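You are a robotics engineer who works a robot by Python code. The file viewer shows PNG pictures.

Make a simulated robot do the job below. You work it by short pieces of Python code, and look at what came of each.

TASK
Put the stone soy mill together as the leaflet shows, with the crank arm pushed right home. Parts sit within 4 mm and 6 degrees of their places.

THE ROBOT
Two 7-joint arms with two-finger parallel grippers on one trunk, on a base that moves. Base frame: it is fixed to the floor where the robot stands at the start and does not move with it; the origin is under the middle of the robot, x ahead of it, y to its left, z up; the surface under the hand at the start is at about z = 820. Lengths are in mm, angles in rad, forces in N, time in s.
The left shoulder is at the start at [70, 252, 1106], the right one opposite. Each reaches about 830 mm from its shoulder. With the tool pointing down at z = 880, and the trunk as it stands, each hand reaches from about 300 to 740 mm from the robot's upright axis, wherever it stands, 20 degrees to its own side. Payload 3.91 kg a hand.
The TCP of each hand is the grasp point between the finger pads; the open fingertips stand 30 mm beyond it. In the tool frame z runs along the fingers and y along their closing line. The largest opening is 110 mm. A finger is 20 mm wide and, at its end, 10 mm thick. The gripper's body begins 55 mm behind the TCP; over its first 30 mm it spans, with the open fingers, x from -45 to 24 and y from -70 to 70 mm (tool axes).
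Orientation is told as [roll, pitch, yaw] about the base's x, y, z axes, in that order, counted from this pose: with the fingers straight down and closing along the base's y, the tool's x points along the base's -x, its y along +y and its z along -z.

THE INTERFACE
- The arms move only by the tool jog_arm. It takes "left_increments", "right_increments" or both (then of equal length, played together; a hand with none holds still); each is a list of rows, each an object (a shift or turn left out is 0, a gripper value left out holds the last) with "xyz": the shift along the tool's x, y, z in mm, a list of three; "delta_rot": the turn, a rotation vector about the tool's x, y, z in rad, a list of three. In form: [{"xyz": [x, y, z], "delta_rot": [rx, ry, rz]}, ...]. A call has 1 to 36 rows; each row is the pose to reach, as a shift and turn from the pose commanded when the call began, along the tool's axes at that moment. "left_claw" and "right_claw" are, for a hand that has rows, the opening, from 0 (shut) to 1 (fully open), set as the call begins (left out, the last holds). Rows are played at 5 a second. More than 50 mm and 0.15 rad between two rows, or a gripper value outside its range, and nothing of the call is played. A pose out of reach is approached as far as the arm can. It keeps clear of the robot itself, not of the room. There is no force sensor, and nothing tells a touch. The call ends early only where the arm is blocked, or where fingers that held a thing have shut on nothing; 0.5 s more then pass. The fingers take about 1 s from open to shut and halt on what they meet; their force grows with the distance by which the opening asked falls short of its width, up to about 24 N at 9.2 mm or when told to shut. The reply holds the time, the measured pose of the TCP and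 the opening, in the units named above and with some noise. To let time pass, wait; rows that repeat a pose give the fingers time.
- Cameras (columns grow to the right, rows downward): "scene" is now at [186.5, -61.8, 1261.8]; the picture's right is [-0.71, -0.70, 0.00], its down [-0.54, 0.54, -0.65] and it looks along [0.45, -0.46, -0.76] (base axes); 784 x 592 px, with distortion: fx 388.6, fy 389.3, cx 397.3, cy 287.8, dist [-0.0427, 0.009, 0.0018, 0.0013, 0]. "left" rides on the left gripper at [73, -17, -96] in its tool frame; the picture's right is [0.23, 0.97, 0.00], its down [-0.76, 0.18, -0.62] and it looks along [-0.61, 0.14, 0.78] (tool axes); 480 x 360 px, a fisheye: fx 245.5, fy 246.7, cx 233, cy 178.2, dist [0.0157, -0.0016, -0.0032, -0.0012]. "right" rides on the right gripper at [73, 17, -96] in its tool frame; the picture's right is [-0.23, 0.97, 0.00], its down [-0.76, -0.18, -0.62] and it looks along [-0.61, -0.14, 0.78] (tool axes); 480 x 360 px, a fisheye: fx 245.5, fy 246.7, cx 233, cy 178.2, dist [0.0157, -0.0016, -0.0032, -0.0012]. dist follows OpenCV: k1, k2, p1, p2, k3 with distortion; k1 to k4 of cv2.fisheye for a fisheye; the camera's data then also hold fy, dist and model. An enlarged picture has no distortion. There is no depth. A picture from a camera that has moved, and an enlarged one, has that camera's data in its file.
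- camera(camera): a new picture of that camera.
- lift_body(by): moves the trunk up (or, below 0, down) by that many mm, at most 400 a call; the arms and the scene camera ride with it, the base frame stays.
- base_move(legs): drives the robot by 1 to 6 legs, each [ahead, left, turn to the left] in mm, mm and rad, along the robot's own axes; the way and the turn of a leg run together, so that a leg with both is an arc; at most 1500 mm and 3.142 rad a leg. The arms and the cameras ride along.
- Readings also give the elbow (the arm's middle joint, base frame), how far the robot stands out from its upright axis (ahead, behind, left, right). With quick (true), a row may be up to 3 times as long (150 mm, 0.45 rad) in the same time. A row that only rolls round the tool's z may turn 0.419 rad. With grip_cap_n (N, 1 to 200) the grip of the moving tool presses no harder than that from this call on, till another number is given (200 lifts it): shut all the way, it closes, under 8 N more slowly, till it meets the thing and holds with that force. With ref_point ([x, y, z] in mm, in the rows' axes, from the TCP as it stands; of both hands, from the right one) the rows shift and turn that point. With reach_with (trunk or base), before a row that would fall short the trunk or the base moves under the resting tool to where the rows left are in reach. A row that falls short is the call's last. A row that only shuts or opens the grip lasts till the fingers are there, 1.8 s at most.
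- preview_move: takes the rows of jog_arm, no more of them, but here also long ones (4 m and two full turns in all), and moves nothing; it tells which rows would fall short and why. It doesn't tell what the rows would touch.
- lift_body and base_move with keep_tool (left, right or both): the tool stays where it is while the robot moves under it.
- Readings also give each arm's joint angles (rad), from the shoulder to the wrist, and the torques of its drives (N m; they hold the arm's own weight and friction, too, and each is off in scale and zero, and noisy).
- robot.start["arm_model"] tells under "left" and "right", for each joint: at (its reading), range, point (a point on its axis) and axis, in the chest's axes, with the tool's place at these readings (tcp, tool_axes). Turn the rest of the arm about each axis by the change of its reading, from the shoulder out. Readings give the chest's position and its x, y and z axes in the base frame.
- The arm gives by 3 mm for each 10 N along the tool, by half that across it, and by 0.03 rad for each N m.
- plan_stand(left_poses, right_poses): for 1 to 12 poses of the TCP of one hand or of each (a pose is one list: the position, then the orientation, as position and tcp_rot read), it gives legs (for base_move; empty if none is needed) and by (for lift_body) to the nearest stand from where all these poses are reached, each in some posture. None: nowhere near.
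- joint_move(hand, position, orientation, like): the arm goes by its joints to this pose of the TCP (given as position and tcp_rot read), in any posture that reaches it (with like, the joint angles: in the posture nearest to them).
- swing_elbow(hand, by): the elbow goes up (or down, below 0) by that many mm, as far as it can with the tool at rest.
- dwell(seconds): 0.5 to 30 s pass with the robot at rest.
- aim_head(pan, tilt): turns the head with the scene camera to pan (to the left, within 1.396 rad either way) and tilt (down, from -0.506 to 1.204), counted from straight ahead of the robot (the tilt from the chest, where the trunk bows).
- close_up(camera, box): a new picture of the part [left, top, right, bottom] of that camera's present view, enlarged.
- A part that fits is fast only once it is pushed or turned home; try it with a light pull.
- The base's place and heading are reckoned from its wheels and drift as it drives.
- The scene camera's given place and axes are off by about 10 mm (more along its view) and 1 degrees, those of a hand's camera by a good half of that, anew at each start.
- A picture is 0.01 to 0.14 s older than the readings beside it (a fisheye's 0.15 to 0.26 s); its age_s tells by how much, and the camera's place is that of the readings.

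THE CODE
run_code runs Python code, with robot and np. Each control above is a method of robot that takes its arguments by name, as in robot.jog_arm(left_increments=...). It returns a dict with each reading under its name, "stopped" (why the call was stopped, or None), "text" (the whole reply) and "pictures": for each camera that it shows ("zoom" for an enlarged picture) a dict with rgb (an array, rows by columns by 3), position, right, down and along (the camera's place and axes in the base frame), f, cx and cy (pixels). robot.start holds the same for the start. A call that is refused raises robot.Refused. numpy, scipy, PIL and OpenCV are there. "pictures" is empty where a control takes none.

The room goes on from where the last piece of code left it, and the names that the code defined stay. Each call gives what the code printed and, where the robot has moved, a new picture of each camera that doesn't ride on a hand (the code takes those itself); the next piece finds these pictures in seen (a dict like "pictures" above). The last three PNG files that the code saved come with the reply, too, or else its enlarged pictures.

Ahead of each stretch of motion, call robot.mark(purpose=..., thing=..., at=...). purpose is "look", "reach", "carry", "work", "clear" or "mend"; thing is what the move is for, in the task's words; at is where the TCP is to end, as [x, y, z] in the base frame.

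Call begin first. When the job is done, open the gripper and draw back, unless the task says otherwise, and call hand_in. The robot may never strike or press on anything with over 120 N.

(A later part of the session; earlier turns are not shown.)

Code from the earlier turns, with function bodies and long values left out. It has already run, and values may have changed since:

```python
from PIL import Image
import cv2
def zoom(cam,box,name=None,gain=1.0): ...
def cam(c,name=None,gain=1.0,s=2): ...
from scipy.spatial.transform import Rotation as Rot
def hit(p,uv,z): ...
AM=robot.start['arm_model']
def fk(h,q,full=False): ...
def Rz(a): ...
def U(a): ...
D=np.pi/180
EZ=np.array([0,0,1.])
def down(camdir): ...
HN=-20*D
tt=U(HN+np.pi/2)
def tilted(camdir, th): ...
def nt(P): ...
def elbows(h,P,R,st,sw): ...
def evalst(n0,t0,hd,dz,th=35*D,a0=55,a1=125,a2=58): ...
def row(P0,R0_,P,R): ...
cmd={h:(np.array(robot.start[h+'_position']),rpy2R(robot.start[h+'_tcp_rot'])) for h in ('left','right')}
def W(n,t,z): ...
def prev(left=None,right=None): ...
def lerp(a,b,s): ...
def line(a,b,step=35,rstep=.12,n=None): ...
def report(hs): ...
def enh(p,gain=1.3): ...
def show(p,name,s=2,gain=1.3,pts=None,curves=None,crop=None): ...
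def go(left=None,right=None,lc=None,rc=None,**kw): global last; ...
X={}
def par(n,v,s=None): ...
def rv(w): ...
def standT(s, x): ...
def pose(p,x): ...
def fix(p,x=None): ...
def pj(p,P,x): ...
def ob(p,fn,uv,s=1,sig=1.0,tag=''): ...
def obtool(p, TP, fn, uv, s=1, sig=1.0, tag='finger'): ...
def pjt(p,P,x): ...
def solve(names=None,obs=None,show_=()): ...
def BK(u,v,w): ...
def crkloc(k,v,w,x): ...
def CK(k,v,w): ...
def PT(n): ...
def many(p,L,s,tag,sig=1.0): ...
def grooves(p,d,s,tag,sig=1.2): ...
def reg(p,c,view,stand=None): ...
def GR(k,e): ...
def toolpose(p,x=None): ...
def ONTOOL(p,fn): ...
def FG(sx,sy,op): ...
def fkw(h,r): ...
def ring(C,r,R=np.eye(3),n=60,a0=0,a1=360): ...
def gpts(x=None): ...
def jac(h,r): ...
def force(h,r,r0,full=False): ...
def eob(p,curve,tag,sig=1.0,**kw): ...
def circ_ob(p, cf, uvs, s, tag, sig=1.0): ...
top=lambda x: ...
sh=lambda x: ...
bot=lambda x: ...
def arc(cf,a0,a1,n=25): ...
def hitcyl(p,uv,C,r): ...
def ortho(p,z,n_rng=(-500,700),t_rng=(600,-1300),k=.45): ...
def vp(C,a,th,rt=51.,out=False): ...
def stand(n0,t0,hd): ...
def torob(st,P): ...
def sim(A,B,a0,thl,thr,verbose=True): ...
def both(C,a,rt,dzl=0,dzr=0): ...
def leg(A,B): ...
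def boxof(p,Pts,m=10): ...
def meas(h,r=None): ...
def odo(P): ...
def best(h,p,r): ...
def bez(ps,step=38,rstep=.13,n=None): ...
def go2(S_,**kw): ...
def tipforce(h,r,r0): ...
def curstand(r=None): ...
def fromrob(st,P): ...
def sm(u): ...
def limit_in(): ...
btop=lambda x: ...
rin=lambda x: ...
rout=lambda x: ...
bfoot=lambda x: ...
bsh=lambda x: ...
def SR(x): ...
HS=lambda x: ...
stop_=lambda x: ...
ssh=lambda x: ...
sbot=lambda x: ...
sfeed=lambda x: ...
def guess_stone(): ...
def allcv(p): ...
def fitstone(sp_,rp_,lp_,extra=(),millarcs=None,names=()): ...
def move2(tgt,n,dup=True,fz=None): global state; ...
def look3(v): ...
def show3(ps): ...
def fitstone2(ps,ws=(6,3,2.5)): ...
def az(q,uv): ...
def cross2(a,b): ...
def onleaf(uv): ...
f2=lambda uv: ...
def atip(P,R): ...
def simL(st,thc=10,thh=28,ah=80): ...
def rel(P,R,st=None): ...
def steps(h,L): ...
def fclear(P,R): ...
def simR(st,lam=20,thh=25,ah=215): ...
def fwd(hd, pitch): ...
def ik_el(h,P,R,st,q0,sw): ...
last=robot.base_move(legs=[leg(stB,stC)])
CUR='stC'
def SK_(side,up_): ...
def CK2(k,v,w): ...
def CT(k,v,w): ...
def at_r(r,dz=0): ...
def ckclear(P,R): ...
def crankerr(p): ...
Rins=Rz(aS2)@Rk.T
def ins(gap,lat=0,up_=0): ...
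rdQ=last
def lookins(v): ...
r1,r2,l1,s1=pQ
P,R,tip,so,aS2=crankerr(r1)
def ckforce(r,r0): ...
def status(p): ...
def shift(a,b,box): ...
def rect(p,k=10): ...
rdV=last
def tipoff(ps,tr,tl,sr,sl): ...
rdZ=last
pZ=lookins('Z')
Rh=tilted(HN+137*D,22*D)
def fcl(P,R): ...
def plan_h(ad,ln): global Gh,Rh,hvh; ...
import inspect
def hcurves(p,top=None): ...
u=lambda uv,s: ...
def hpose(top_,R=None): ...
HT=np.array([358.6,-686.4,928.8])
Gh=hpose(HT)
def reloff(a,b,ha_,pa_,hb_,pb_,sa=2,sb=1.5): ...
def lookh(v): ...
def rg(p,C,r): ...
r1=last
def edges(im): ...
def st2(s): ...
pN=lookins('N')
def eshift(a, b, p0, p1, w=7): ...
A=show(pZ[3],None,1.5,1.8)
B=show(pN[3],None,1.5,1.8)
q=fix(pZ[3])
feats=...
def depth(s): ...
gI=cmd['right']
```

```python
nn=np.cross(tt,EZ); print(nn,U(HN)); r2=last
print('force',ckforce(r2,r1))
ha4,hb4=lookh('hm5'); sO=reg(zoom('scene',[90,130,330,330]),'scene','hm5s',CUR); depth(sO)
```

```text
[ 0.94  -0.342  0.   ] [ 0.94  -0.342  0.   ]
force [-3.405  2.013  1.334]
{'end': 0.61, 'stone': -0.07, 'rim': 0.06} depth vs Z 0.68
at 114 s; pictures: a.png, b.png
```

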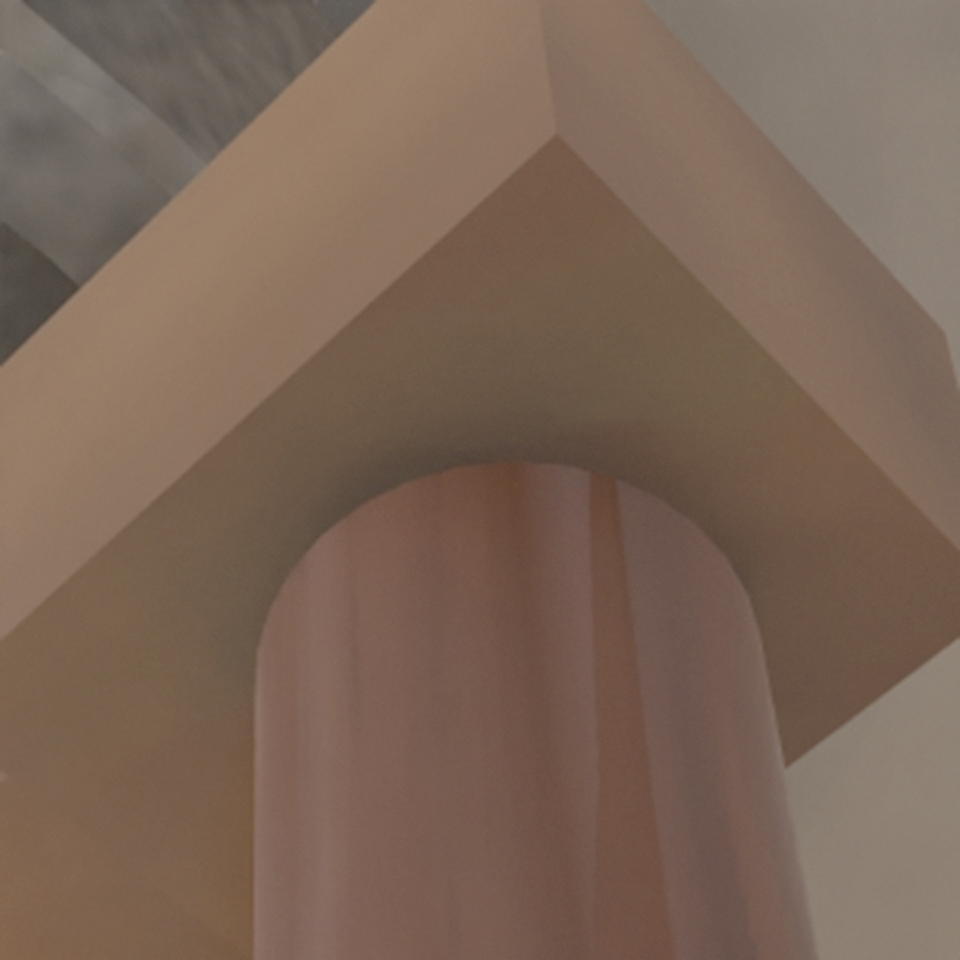

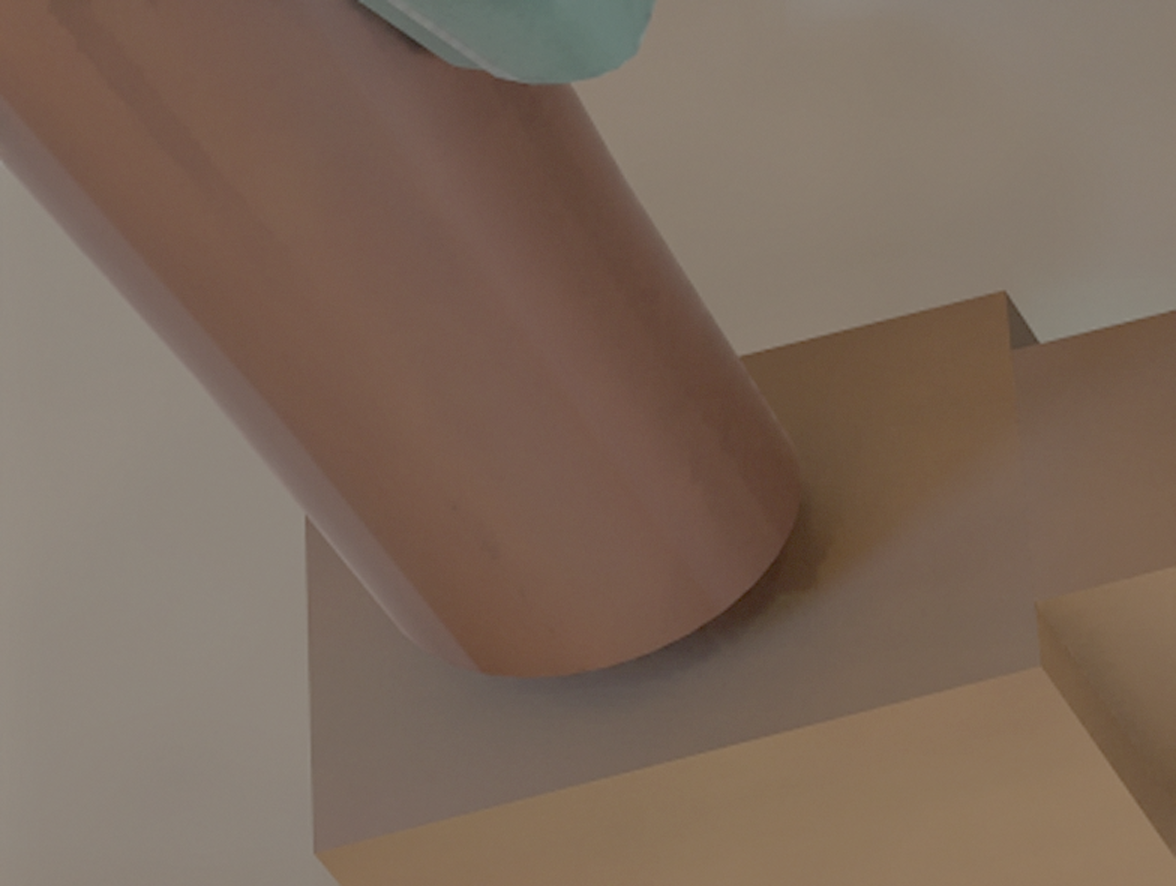

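```python
print([ (n,globals()['rd'+n]['t']) for n in 'STUVWXYZ'])
lt=U(aS2+np.pi/2)
go(right=[(gI[0]+U(aS2)*k+lt*l+[0,0,z],Rh) for k,l,z in ((3.3,.4,0),(3.5,.7,1.6),(3.5,.7,1.8))]); r3=last
print('force',ckforce(r3,r1))
ha5,hb5=lookh('hm6'); sO2=reg(zoom('scene',[90,130,330,330]),'scene','hm6s',CUR); depth(sO2)
```

```text
[('S', 85.2), ('T', 86.2), ('U', 87.9), ('V', 89.4), ('W', 92.1), ('X', 93.4), ('Y', 94.2), ('Z', 95.8)]
t 114.2 stopped None chest [87.4, -62.6, 1117.1]
right [ 590.138  -43.478 1029.3  ] dP [-0.128 -1.007  0.376] dR [-0.001 -0.002 -0.007] open 26.3
   q [2.384, -0.126, -1.686, 1.164, 1.574, -1.658, 1.871] tau [17.62, 2.35, 6.5, -1.71, -0.55, 0.19, 0.18] elbow nt [ 470. -118. 1202.]
force [-1.317  0.914 -0.045]
{'end': -2.04, 'stone': 0.1, 'rim': 0.02} depth vs Z -2.14
at 114 s; pictures: scene, a.png, b.png
```

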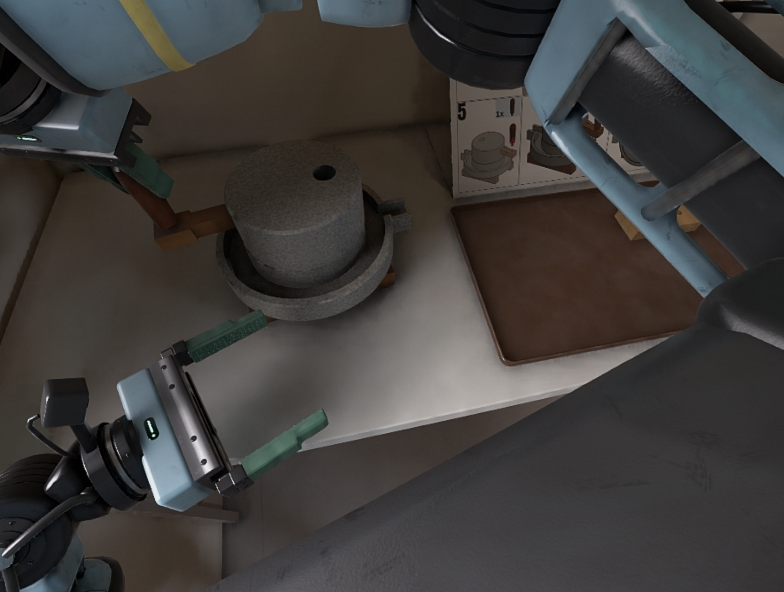

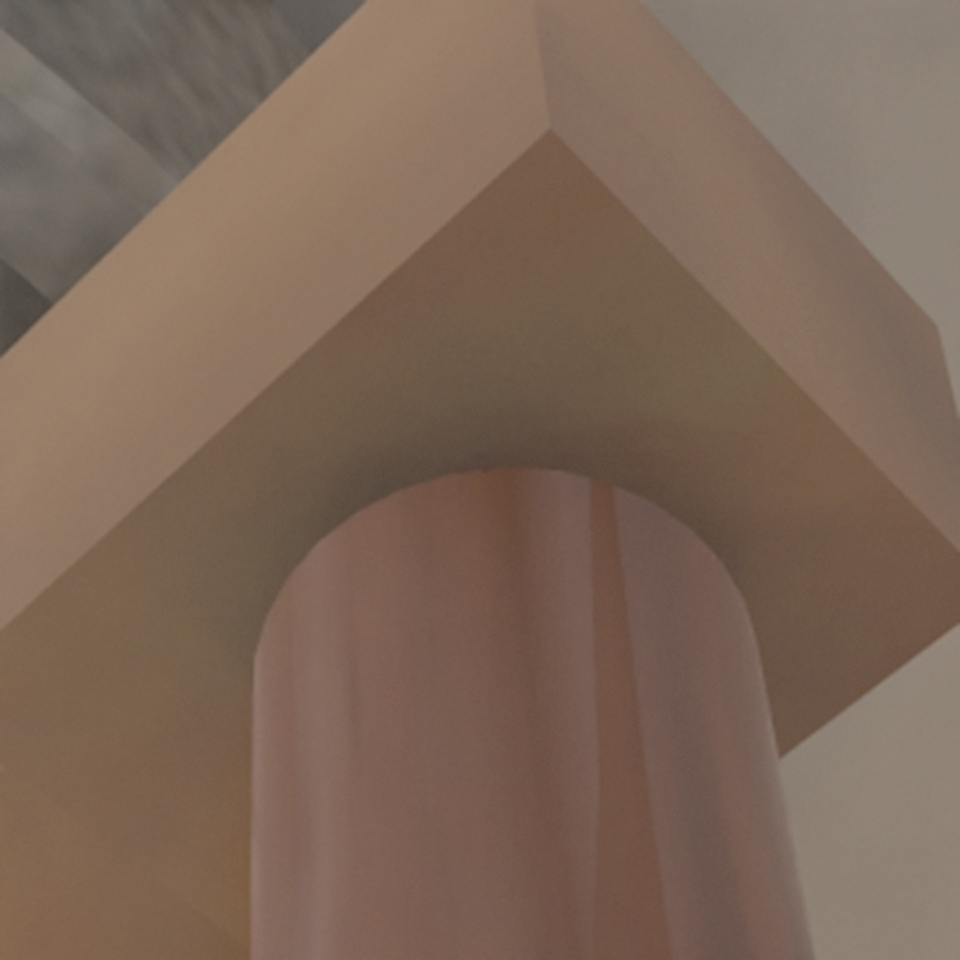

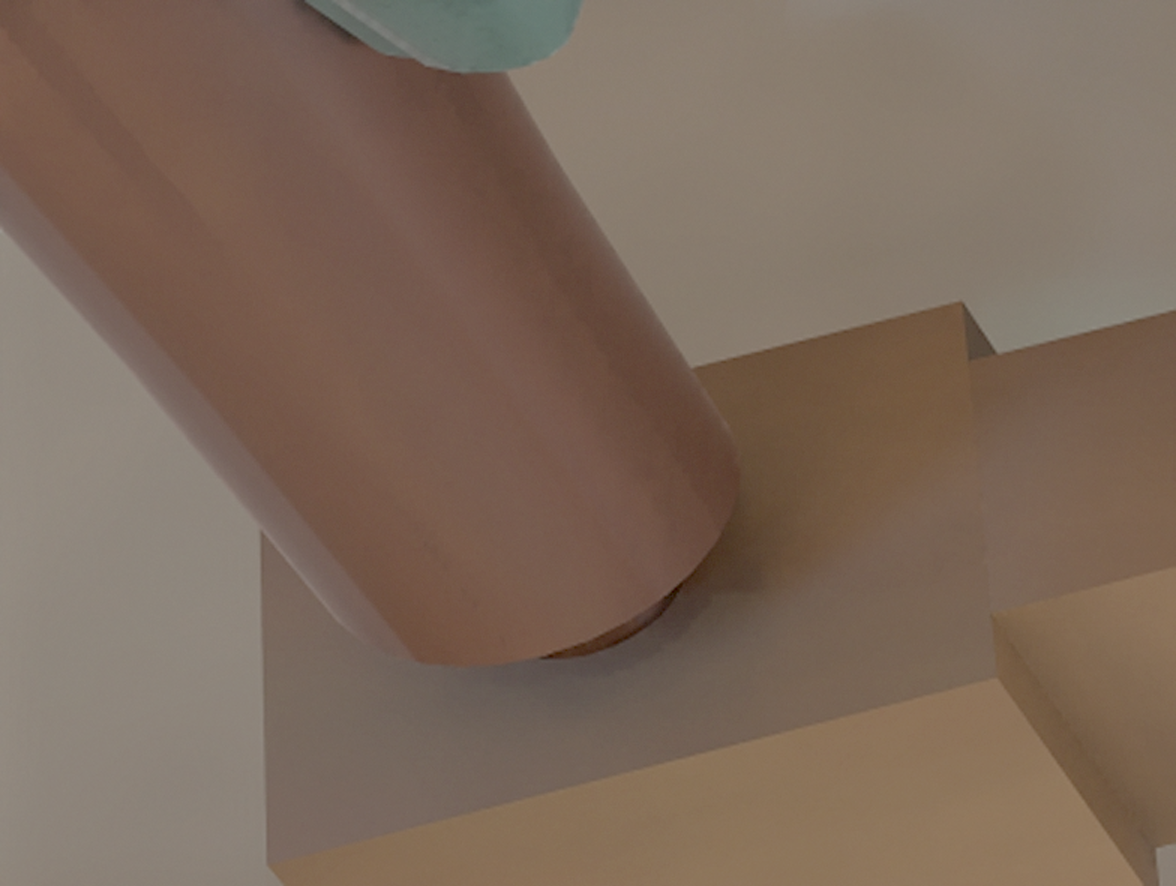

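```python
for n in 'QRSTUVWXYZ':
    r=globals()['rd'+n]; w_=np.mean([force('right',r,b_,True) for b_ in (rdQ,rdV,rdZ)],0)
    P,R=meas('right',r)
    print(n,'F',(Rz(-aS2)@w_[:3]).round(1),'M',(Rz(-aS2)@w_[3:]).round(2),'pos',(Rz(-aS2)@(P-so)).round(1),'rot',(Rz(-aS2)@Rot.from_matrix(R@Rins.T).as_rotvec()).round(3),r['right_opening'],r['right_joint torques'])
print(X['cih'],X['crkd'],so,nt(so))
print(last['text'])
print(cmd['left'])
```

```text
Q F [-1.1  1.6  0.5] M [-0.38 -0.25 -0.07] pos [63.4  0.9 22.4] rot [ 0.001  0.001 -0.006] 19.2 [18.44, 0.0, 6.24, -0.98, -0.1, -0.03, 0.03]
R F [ 3.9 -0.3  0. ] M [ 0.44  0.54 -0.12] pos [30.3 -0.1 21.1] rot [-0.006  0.001 -0.007] 19.2 [18.48, 1.57, 6.61, -1.05, -0.61, -0.05, -0.02]
S F [21.2 -4.1 -1. ] M [0.46 0.6  0.12] pos [23.6  2.6 21.7] rot [-0.009 -0.015  0.006] 19.2 [18.12, 7.94, 3.58, -1.75, -0.88, -3.34, 0.21]
T F [24.5 -5.2 -1.9] M [0.52 0.35 0.11] pos [19.1  2.4 23.9] rot [-0.009 -0.018  0.007] 19.2 [18.61, 8.98, 2.89, -1.71, -0.97, -4.22, 0.2]
U F [-2.2  2.6 -2.7] M [-0.2  -0.09 -0.12] pos [23.4  0.9 22.2] rot [-0.001 -0.002 -0.001] 19.0 [19.18, -0.05, 8.2, -1.32, -0.37, 0.43, -0.02]
V F [ 1.1 -1.3  0.4] M [0.29 0.27 0.05] pos [58.5  2.2 23.5] rot [-0.004  0.002 -0.001] 19.0 [18.63, 0.09, 6.48, -0.61, -0.18, 0.11, 0.15]
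W F [23.7 -5.   1.5] M [0.32 0.39 0.11] pos [18.4  3.3 22.5] rot [-0.007 -0.023  0.009] 19.0 [16.5, 8.59, 2.24, -1.53, -0.76, -4.11, 0.2]
X F [-7.2  4.2 -0.4] M [-0.33 -0.41 -0.07] pos [19.6  1.7 21. ] rot [-0.001 -0.    -0.004] 19.0 [18.2, -1.79, 8.09, -1.19, -0.34, 1.07, 0.03]
Y F [-11.5   5.3  -2.5] M [-0.43 -0.56 -0.12] pos [19.5  2.2 22. ] rot [ 0.002  0.004 -0.004] 19.0 [19.84, -3.28, 9.15, -1.13, -0.23, 1.76, -0.02]
Z F [-0.1 -0.3 -0.8] M [ 0.08 -0.03  0.01] pos [19.2 -0.4 22.2] rot [-0.003 -0.003 -0.001] 53.1 [18.98, -0.08, 6.89, -0.74, -0.19, 0.04, 0.11]
[39.8   -0.088 33.12   0.003 -0.011 -0.002] [16.862 21.134 15.037 10.078 19.685 94.915] [ 582.072 -106.381  945.357] [583.353  99.115 945.357]
t: 114.2
left_position: [394.5, -63.3, 923.4]
left_tcp_rot: [0.074, 1.49, 1.744]
left_opening: 109.9
left_joint angles: [0.473, 0.272, -0.305, 2.33, -1.773, 1.086, -0.789]
left_joint torques: [5.22, 0.05, 1.77, 7.62, 0.57, -1.18, 0.02]
left_elbow: [147.0, 268.5, 785.9]
right_position: [592.1, -37.0, 1029.3]
right_tcp_rot: [0.001, -0.351, -0.694]
right_opening: 26.3
right_joint angles: [2.384, -0.126, -1.686, 1.164, 1.574, -1.658, 1.871]
right_joint torques: [17.62, 2.35, 6.5, -1.71, -0.55, 0.19, 0.18]
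right_elbow: [401.8, -271.5, 1202.5]
right joints allow a turn about the tool's z of: [1.047, -4.887]
trunk travel left (down, up): [-373.0, 141.0]
robot x, y, heading: [37.2, -57.1, -0.082]
stands out: [588.0, 300.0, 399.0, 314.0]
chest position: [87.4, -62.6, 1117.1]
chest axes: [[0.8706, -0.0702, -0.4869], [0.0804, 0.9968, 0.0], [0.4854, -0.0392, 0.8734]]
head pan, tilt: [-0.45, 1.0]
(array([391.563, -67.398, 923.7  ]), array([[ 0.013, -0.996,  0.087],
       [-0.081, -0.087, -0.993],
       [ 0.997,  0.006, -0.081]]))
at 114 s; pictures: none, as the robot has not moved
```

```python
import types
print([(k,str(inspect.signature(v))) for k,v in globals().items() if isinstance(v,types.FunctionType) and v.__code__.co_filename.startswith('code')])
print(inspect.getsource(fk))
print([k for k in X if not k.startswith('v_')])
cam('left','a.png',1.5); cam('right','b.png',1.5)
sc_=reg(cam('scene'),'scene','hm6s',CUR); q=fix(sc_)
for uv in ((330,447),(560,395),(64,175),(5,325),(430,124)): print(uv,nt(hit(q,uv,820)).round())
```

```text
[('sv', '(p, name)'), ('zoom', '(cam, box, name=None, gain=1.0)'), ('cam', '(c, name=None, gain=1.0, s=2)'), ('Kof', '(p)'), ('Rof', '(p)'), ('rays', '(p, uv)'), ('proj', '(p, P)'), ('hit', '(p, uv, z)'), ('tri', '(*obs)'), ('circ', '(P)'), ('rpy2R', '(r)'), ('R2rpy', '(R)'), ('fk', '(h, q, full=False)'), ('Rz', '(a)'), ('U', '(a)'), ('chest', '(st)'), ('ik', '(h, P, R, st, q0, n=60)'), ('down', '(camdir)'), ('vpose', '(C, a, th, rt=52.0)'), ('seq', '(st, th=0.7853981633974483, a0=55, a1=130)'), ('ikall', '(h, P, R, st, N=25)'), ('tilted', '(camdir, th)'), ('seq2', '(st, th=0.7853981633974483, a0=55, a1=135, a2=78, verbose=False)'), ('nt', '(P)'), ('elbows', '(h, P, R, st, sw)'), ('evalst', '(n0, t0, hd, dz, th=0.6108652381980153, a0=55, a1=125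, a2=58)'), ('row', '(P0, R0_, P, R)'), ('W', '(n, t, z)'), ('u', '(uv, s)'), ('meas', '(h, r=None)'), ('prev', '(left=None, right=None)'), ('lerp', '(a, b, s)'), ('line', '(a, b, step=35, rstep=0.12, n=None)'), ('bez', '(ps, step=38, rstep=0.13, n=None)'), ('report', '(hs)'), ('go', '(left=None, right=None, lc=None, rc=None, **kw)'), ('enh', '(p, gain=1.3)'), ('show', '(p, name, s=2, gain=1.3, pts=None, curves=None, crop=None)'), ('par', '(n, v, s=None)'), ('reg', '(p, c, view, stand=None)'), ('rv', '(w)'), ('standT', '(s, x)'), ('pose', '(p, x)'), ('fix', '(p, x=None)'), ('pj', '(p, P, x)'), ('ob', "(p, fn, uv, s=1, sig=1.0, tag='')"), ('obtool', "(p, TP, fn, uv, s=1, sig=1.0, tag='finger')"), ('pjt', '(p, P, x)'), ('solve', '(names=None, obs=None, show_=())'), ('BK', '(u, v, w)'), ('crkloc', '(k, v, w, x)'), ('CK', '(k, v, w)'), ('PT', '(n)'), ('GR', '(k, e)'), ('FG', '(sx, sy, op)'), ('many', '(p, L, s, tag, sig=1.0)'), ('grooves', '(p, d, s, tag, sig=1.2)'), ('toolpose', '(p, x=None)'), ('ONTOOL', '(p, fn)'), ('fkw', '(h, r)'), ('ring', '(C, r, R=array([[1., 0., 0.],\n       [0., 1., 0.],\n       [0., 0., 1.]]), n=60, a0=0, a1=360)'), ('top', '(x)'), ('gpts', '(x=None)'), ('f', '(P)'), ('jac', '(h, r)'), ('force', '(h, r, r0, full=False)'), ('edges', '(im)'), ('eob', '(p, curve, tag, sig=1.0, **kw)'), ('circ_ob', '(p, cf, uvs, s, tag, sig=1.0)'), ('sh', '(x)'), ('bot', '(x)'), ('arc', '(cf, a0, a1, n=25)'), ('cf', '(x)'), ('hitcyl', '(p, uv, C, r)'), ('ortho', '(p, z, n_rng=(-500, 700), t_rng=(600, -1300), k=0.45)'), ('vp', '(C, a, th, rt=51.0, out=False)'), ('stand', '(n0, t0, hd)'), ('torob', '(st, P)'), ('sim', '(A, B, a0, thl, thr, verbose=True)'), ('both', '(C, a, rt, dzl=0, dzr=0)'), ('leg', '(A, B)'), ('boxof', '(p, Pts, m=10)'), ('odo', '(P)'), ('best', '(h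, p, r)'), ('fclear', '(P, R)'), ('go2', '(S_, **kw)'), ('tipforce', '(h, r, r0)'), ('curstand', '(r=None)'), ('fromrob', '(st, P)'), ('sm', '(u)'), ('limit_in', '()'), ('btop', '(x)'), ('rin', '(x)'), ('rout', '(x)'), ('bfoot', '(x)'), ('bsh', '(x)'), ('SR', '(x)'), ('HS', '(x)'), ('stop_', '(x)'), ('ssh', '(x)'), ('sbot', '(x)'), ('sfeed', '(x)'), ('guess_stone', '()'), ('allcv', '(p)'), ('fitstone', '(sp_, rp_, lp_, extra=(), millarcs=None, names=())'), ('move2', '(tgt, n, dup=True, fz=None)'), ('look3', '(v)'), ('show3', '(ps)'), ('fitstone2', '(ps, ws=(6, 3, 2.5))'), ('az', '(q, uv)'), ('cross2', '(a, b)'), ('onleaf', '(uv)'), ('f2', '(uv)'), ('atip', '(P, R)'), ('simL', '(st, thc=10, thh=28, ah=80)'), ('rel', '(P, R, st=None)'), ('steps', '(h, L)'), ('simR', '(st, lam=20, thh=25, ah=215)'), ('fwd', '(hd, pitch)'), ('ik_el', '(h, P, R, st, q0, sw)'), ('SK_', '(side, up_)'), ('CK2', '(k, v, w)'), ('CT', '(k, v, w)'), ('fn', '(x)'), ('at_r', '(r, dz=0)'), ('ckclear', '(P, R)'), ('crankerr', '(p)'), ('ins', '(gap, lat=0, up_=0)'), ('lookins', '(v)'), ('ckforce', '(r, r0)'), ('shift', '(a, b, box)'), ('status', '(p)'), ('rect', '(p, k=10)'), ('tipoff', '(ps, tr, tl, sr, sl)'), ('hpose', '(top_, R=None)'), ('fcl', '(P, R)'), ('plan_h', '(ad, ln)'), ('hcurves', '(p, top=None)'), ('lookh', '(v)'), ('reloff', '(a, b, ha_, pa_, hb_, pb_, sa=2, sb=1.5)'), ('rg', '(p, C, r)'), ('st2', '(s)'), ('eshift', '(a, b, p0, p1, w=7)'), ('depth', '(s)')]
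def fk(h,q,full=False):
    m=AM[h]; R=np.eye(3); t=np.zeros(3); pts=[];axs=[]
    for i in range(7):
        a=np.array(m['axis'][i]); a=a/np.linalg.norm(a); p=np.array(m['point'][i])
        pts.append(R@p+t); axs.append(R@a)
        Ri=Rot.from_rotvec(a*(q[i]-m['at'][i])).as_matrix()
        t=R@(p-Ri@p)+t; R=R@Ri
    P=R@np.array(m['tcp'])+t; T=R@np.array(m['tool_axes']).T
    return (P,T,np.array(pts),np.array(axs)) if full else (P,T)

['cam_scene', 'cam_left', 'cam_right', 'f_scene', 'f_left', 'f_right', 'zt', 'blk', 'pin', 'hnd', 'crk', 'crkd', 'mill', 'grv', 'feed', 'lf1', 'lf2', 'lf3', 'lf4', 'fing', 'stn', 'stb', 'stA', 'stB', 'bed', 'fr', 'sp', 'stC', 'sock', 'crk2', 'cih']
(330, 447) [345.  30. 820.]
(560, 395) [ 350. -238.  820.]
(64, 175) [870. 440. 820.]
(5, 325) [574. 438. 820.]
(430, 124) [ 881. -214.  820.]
at 114 s; pictures: a.png, b.png
```

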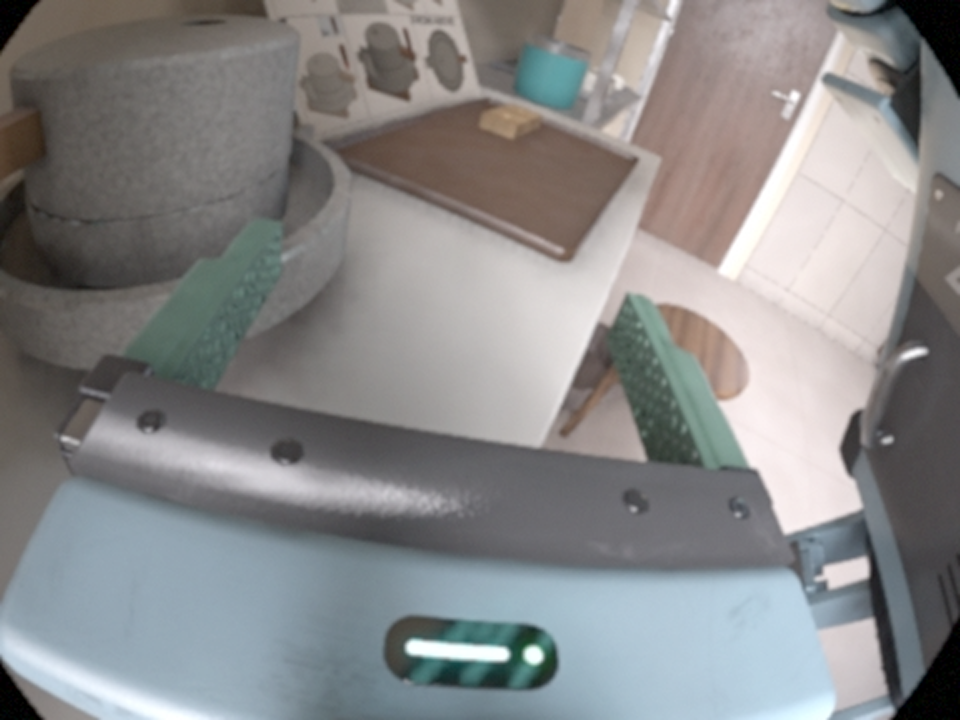

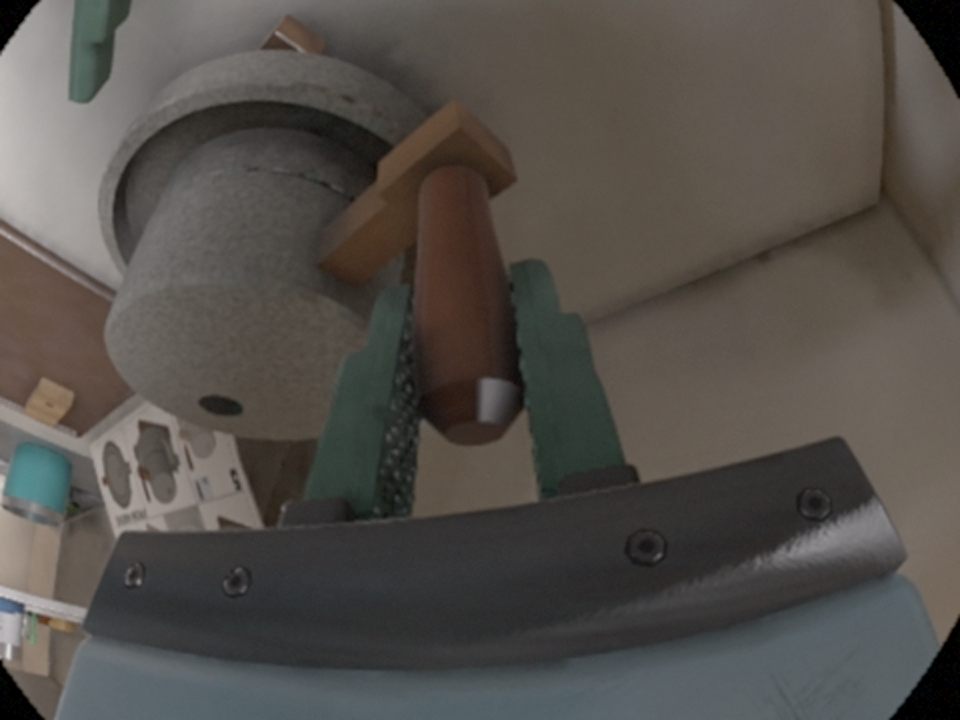

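```python
Rs,ts=standT(CUR,X); cR=Rs@np.array(last['chest axes']).T; cP=Rs@np.array(last['chest position'])+ts
def fkL(q_):
    P,T,pts,ax=fk('left',q_,True); return cR@P+cP,cR@T,pts@cR.T+cP,ax@cR.T
def track(L,q0):
    q_=np.array(q0,float); out=[]; rng=np.array(AM['left']['range'])
    for P1,R1 in L:
        for it in range(25):
            P,T,pts,ax=fkL(q_); e=np.r_[(P1-P)/300,Rot.from_matrix(R1@T.T).as_rotvec()]
            J=np.r_[np.cross(ax,P-pts).T/300,ax.T]; q_=np.clip(q_+.4*np.linalg.pinv(J)@e,rng[:,0],rng[:,1])
        out.append((q_.copy(),pts,np.linalg.norm(e)))
    return out
aK=79.6*D
def lrot(psi):
    z=U(aK+np.pi+psi); x=U(aK+np.pi+psi-np.pi/2); return np.c_[x,np.cross(z,x),z]
KC=np.r_[591.3,-46.7,944.9]+U(aK)*2.0
def planL(psi):
    Rl=lrot(psi*D); Gl=(KC-12*Rl[:,2],Rl); pre=(Gl[0]-50*Rl[:,2],Rl); g=cmd['left']
    Lp=bez([g,((g[0]+pre[0])/2+W(-10,25,10),lerp(g,pre,.85)[1]),(pre[0]-25*Rl[:,2],Rl),pre],step=40,rstep=.145)
    return Rl,Gl,pre,Lp
for psi in (35,50,65):
    Rl,Gl,pre,Lp=planL(psi); L=Lp+[Gl,(Gl[0]+U(aK)*40,Rl),(Gl[0]-U(aK)*12,Rl)]
    print(psi,len(Lp),steps('left',Lp))
    tr_=track(L,last['left_joint angles'])
    for (q_,pts,e),p in list(zip(tr_,L))[::4]+list(zip(tr_,L))[-3:]:
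        a_,b_=nt(pts[4]),nt(pts[5]); S_=a_+np.linspace(-.3,1,40)[:,None]*(b_-a_); cl=np.hypot(np.maximum(348-S_[:,0],0),np.maximum(S_[:,2]-820,0)).min()
        print('  ',nt(p[0]).round(),q_.round(2),'el',nt(pts[3]).round(),'j5',a_.round(),'wr',b_.round(),'edge',round(cl),round(e,3))
```

```text
35 17 (np.float64(18.5), 0.132)
   [392.  73. 924.] [ 0.48  0.28 -0.3   2.33 -1.78  1.08 -0.81] el [ 52. 302. 784.] j5 [147. 286. 818.] wr [311. 244. 940.] edge 119 0.0
   [414. 105. 931.] [ 0.52  0.34 -0.26  2.33 -1.82  1.03 -1.16] el [ 60. 327. 792.] j5 [155. 312. 828.] wr [316. 267. 953.] edge 125 0.0
   [448. 150. 938.] [ 0.57  0.41 -0.21  2.27 -1.8   0.93 -1.66] el [ 69. 351. 801.] j5 [165. 341. 836.] wr [330. 298. 956.] edge 121 0.0
   [498. 198. 944.] [ 0.66  0.42 -0.17  2.11 -1.67  0.84 -2.23] el [ 92. 364. 809.] j5 [191. 364. 839.] wr [367. 336. 948.] edge 99 0.0
   [528. 204. 945.] [ 0.73  0.39 -0.19  2.   -1.65  0.83 -2.38] el [117. 360. 811.] j5 [216. 362. 839.] wr [394. 340. 945.] edge 84 0.0
   [563. 169. 945.] [ 0.82  0.3  -0.29  1.92 -1.75  0.8  -2.35] el [153. 338. 812.] j5 [252. 334. 838.] wr [430. 304. 945.] edge 65 0.0
   [556. 208. 945.] [ 0.81  0.36 -0.21  1.9  -1.63  0.84 -2.42] el [142. 357. 817.] j5 [242. 361. 842.] wr [423. 344. 945.] edge 72 0.0
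   [565. 157. 945.] [ 0.83  0.29 -0.31  1.92 -1.79  0.79 -2.33] el [156. 333. 811.] j5 [255. 326. 838.] wr [432. 292. 945.] edge 63 0.0
50 18 (np.float64(15.9), 0.129)
   [392.  73. 924.] [ 0.48  0.28 -0.31  2.34 -1.79  1.08 -0.8 ] el [ 51. 301. 784.] j5 [147. 286. 819.] wr [311. 243. 941.] edge 119 0.0
   [410. 100. 930.] [ 0.51  0.33 -0.29  2.39 -1.96  1.03 -1.02] el [ 55. 322. 790.] j5 [148. 305. 830.] wr [303. 254. 961.] edge 136 0.0
   [438. 137. 937.] [ 0.52  0.4  -0.28  2.4  -2.14  0.9  -1.34] el [ 55. 343. 798.] j5 [147. 324. 838.] wr [301. 266. 966.] edge 142 0.0
   [479. 179. 943.] [ 0.56  0.47 -0.29  2.31 -2.24  0.66 -1.7 ] el [ 61. 366. 808.] j5 [157. 346. 840.] wr [320. 283. 954.] edge 126 0.0
   [517. 192. 945.] [ 0.65  0.47 -0.34  2.19 -2.25  0.54 -1.85] el [ 87. 373. 814.] j5 [184. 354. 841.] wr [353. 288. 945.] edge 104 0.0
   [563. 155. 945.] [ 0.77  0.32 -0.42  2.06 -2.36  0.58 -1.84] el [137. 334. 805.] j5 [233. 313. 834.] wr [399. 251. 945.] edge 76 0.0
   [561. 166. 945.] [ 0.77  0.35 -0.41  2.06 -2.31  0.57 -1.85] el [133. 345. 809.] j5 [229. 325. 837.] wr [397. 263. 945.] edge 78 0.0
   [554. 206. 945.] [ 0.77  0.48 -0.38  2.06 -2.16  0.51 -1.9 ] el [118. 384. 825.] j5 [217. 366. 848.] wr [390. 302. 945.] edge 89 0.0
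   [563. 155. 945.] [ 0.77  0.32 -0.42  2.06 -2.36  0.58 -1.84] el [137. 334. 805.] j5 [233. 313. 834.] wr [399. 251. 945.] edge 76 0.0
65 18 (np.float64(14.0), 0.135)
   [392.  72. 924.] [ 0.48  0.28 -0.31  2.34 -1.8   1.08 -0.79] el [ 51. 301. 784.] j5 [147. 286. 819.] wr [310. 243. 942.] edge 120 0.0
   [409.  97. 930.] [ 0.5   0.32 -0.31  2.44 -2.11  1.05 -0.9 ] el [ 54. 316. 788.] j5 [145. 296. 832.] wr [293. 243. 969.] edge 147 0.0
   [435. 129. 937.] [ 0.49  0.34 -0.35  2.49 -2.5   0.96 -1.11] el [ 51. 321. 790.] j5 [139. 296. 836.] wr [281. 234. 976.] edge 158 0.0
   [473. 165. 943.] [ 0.49  0.33 -0.38  2.42 -2.84  0.75 -1.35] el [ 52. 318. 789.] j5 [143. 291. 828.] wr [294. 228. 957.] edge 139 0.0
   [510. 177. 945.] [ 0.53  0.23 -0.35  2.3  -2.86  0.65 -1.57] el [ 73. 289. 782.] j5 [167. 272. 818.] wr [327. 228. 945.] edge 111 0.002
   [562. 152. 945.] [ 0.64  0.07 -0.37  2.13 -2.86  0.66 -1.67] el [121. 249. 781.] j5 [216. 234. 818.] wr [379. 202. 945.] edge 80 0.014
   [560. 164. 945.] [ 0.66  0.14 -0.38  2.14 -2.86  0.65 -1.61] el [119. 270. 784.] j5 [214. 254. 819.] wr [377. 214. 945.] edge 81 0.005
   [553. 203. 945.] [ 0.65  0.25 -0.32  2.16 -2.75  0.62 -1.6 ] el [108. 309. 790.] j5 [205. 295. 824.] wr [370. 253. 945.] edge 88 0.0
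   [562. 152. 945.] [ 0.64  0.07 -0.37  2.13 -2.86  0.66 -1.67] el [121. 249. 781.] j5 [216. 234. 818.] wr [379. 202. 945.] edge 80 0.014
at 114 s; pictures: none, as the robot has not moved
```

```python
g=cmd['right']; pegloc=((HT-[0,0,95])-Gh[0])@Rh
PG0=gI[0]+Rh@pegloc   # peg point with the crank nearly home, unloaded
def pegpose(out,lat=0,dz=0,rot=29.6):
    R=Rz(rot*D)@Rh; return PG0+U(aK)*out+U(aK+np.pi/2)*lat+[0,0,dz]-R@pegloc,R
print(pegpose(3.5,.7,1.8,0)[0]-g[0], pegpose(0)[1][:,1],U(aK))
Rp=[pegpose(3.5+15.5*s_,.7-.4*s_,1.8-2.8*s_,29.6*s_) for s_ in (.08,.24,.44,.64,.83,.96,1)]
t_=prev(right=Rp+[pegpose(-10)]); print(t_); assert t_.startswith('every')
robot.mark(purpose='mend',thing='crank arm',at=odo(Rp[-1][0]))
go(right=Rp); r4=last
print('force',ckforce(r4,r1))
def lookk(v):
    a=reg(zoom('right',[110,20,350,260]),'right',v,CUR); b=reg(zoom('scene',[115,150,235,260]),'scene',v+'s',CUR); c=reg(zoom('right',[203,62,248,107]),'right',v,CUR); d=reg(zoom('scene',[90,130,330,330]),'scene',v+'s',CUR)
    show(a,'a.png',2,1.8); show(b,'b.png',1.5,1.8); show(c,'c.png',2,1.8); return a,b,c,d
k4=lookk('hm7')
```

```text
[-0.017 -0.     0.   ] [0.181 0.984 0.   ] [0.181 0.984 0.   ]
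every row is in reach
t 116.1 stopped None chest [85.7, -64.4, 1118.5]
right [ 590.237  -34.479 1027.4  ] dP [-2.311 -5.284  1.276] dR [-0.029  0.004 -0.009] open 26.6
   q [2.372, -0.061, -1.663, 1.281, 1.531, -1.532, 1.429] tau [16.21, -2.54, 8.68, -1.46, -0.27, 3.07, 0.3] elbow nt [ 479. -135. 1202.]
force [-16.284   2.845   2.852]
at 116 s; pictures: scene, a.png, b.png, c.png
```

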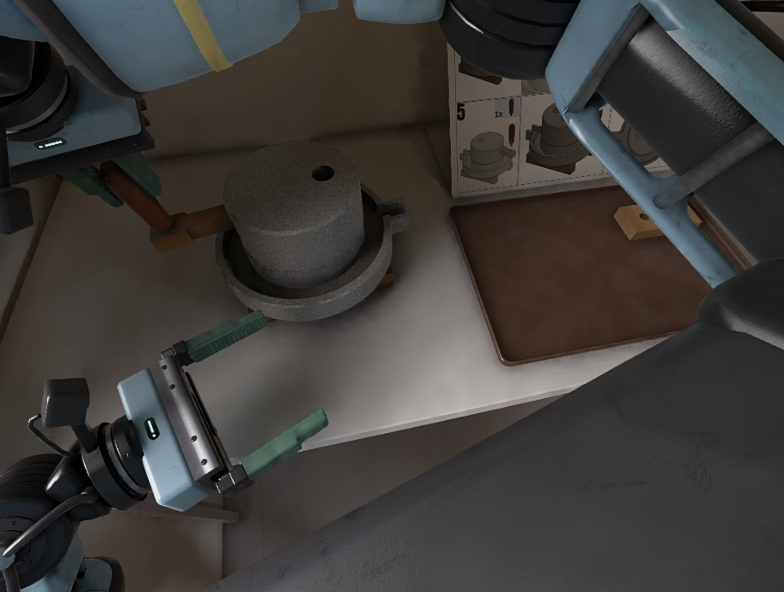

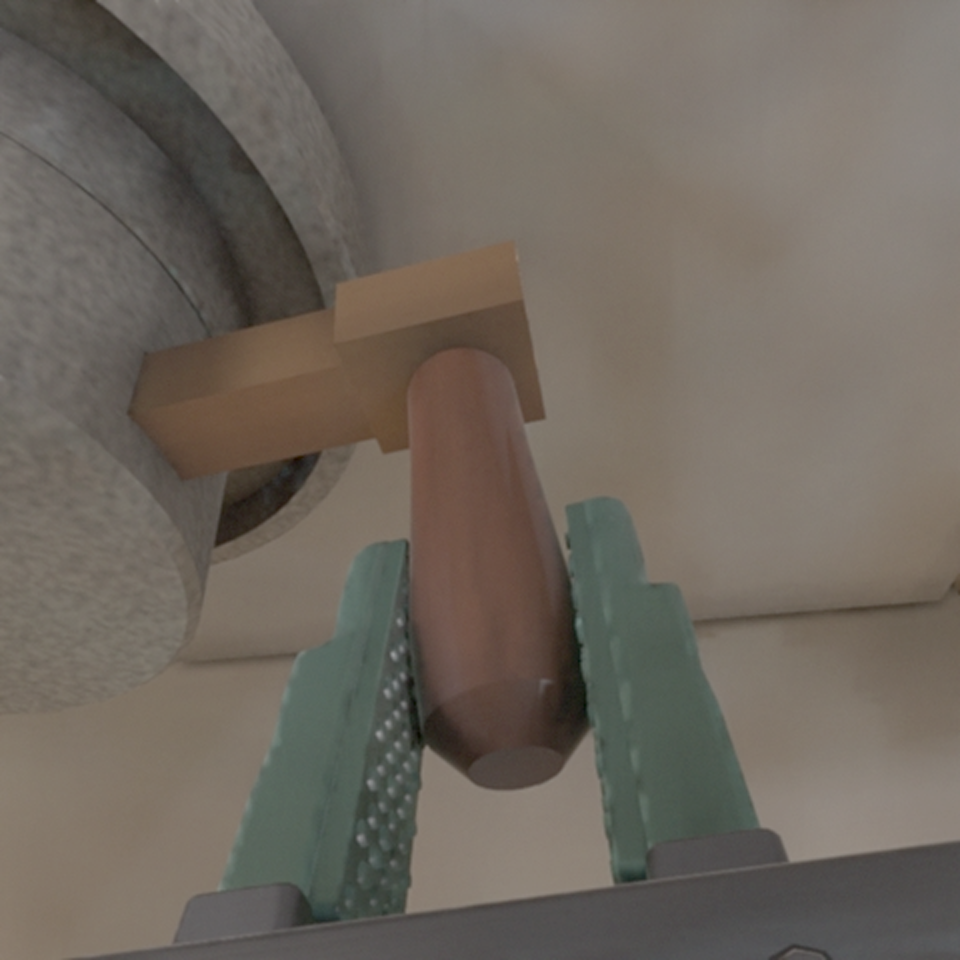

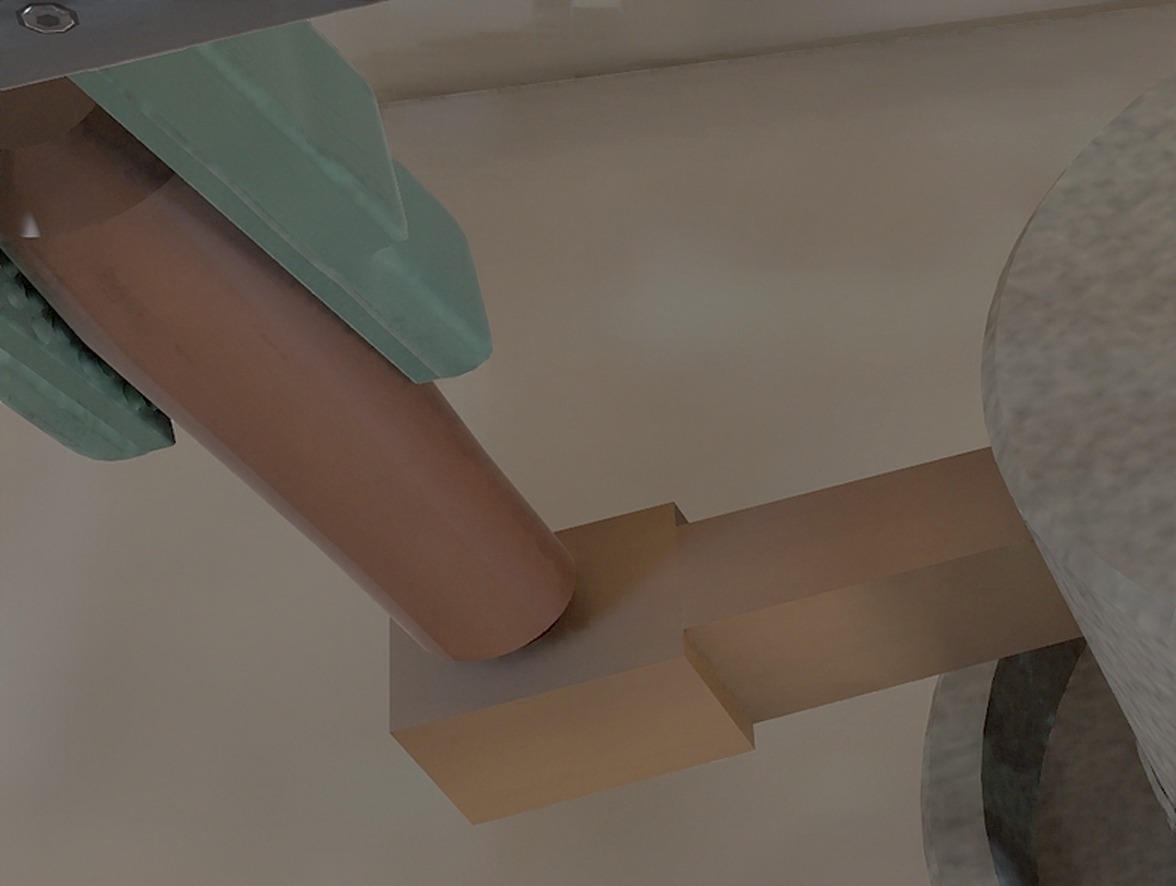

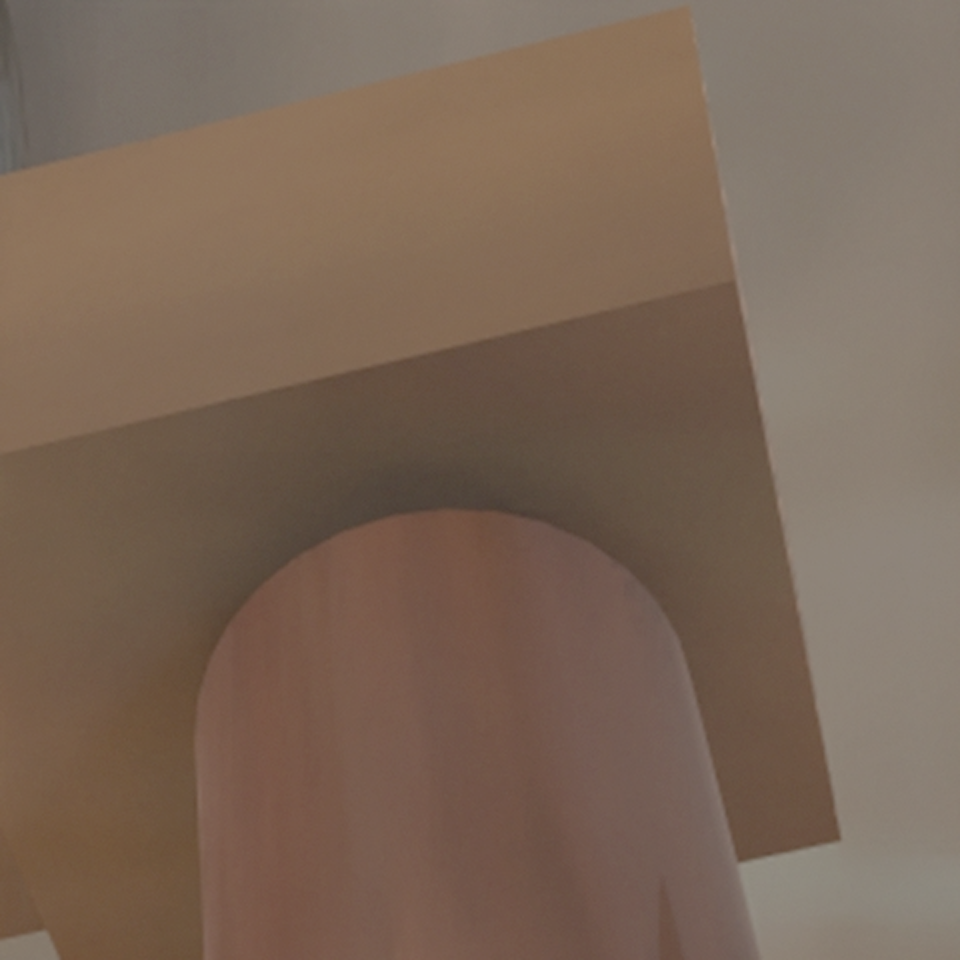

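```python
go(right=[pegpose(o,.3,z) for o,z in ((14,-1),(9,-.7),(8,.3),(10.5,.8),(13,1),(13.2,1))]); r5=last
print('force',ckforce(r5,r1))
k5=lookk('hm8')
```

```text
t 117.5 stopped None chest [87.4, -64.2, 1118.3]
right [ 589.717  -36.273 1028.5  ] dP [-1.784 -1.373  0.376] dR [-0.008  0.    -0.008] open 26.3
   q [2.367, -0.035, -1.653, 1.311, 1.524, -1.518, 1.44] tau [17.52, 0.53, 7.24, -1.59, -0.66, 0.92, 0.21] elbow nt [ 483. -142. 1200.]
force [-5.291  1.682 -0.028]
at 117 s; pictures: scene, a.png, b.png, c.png
```

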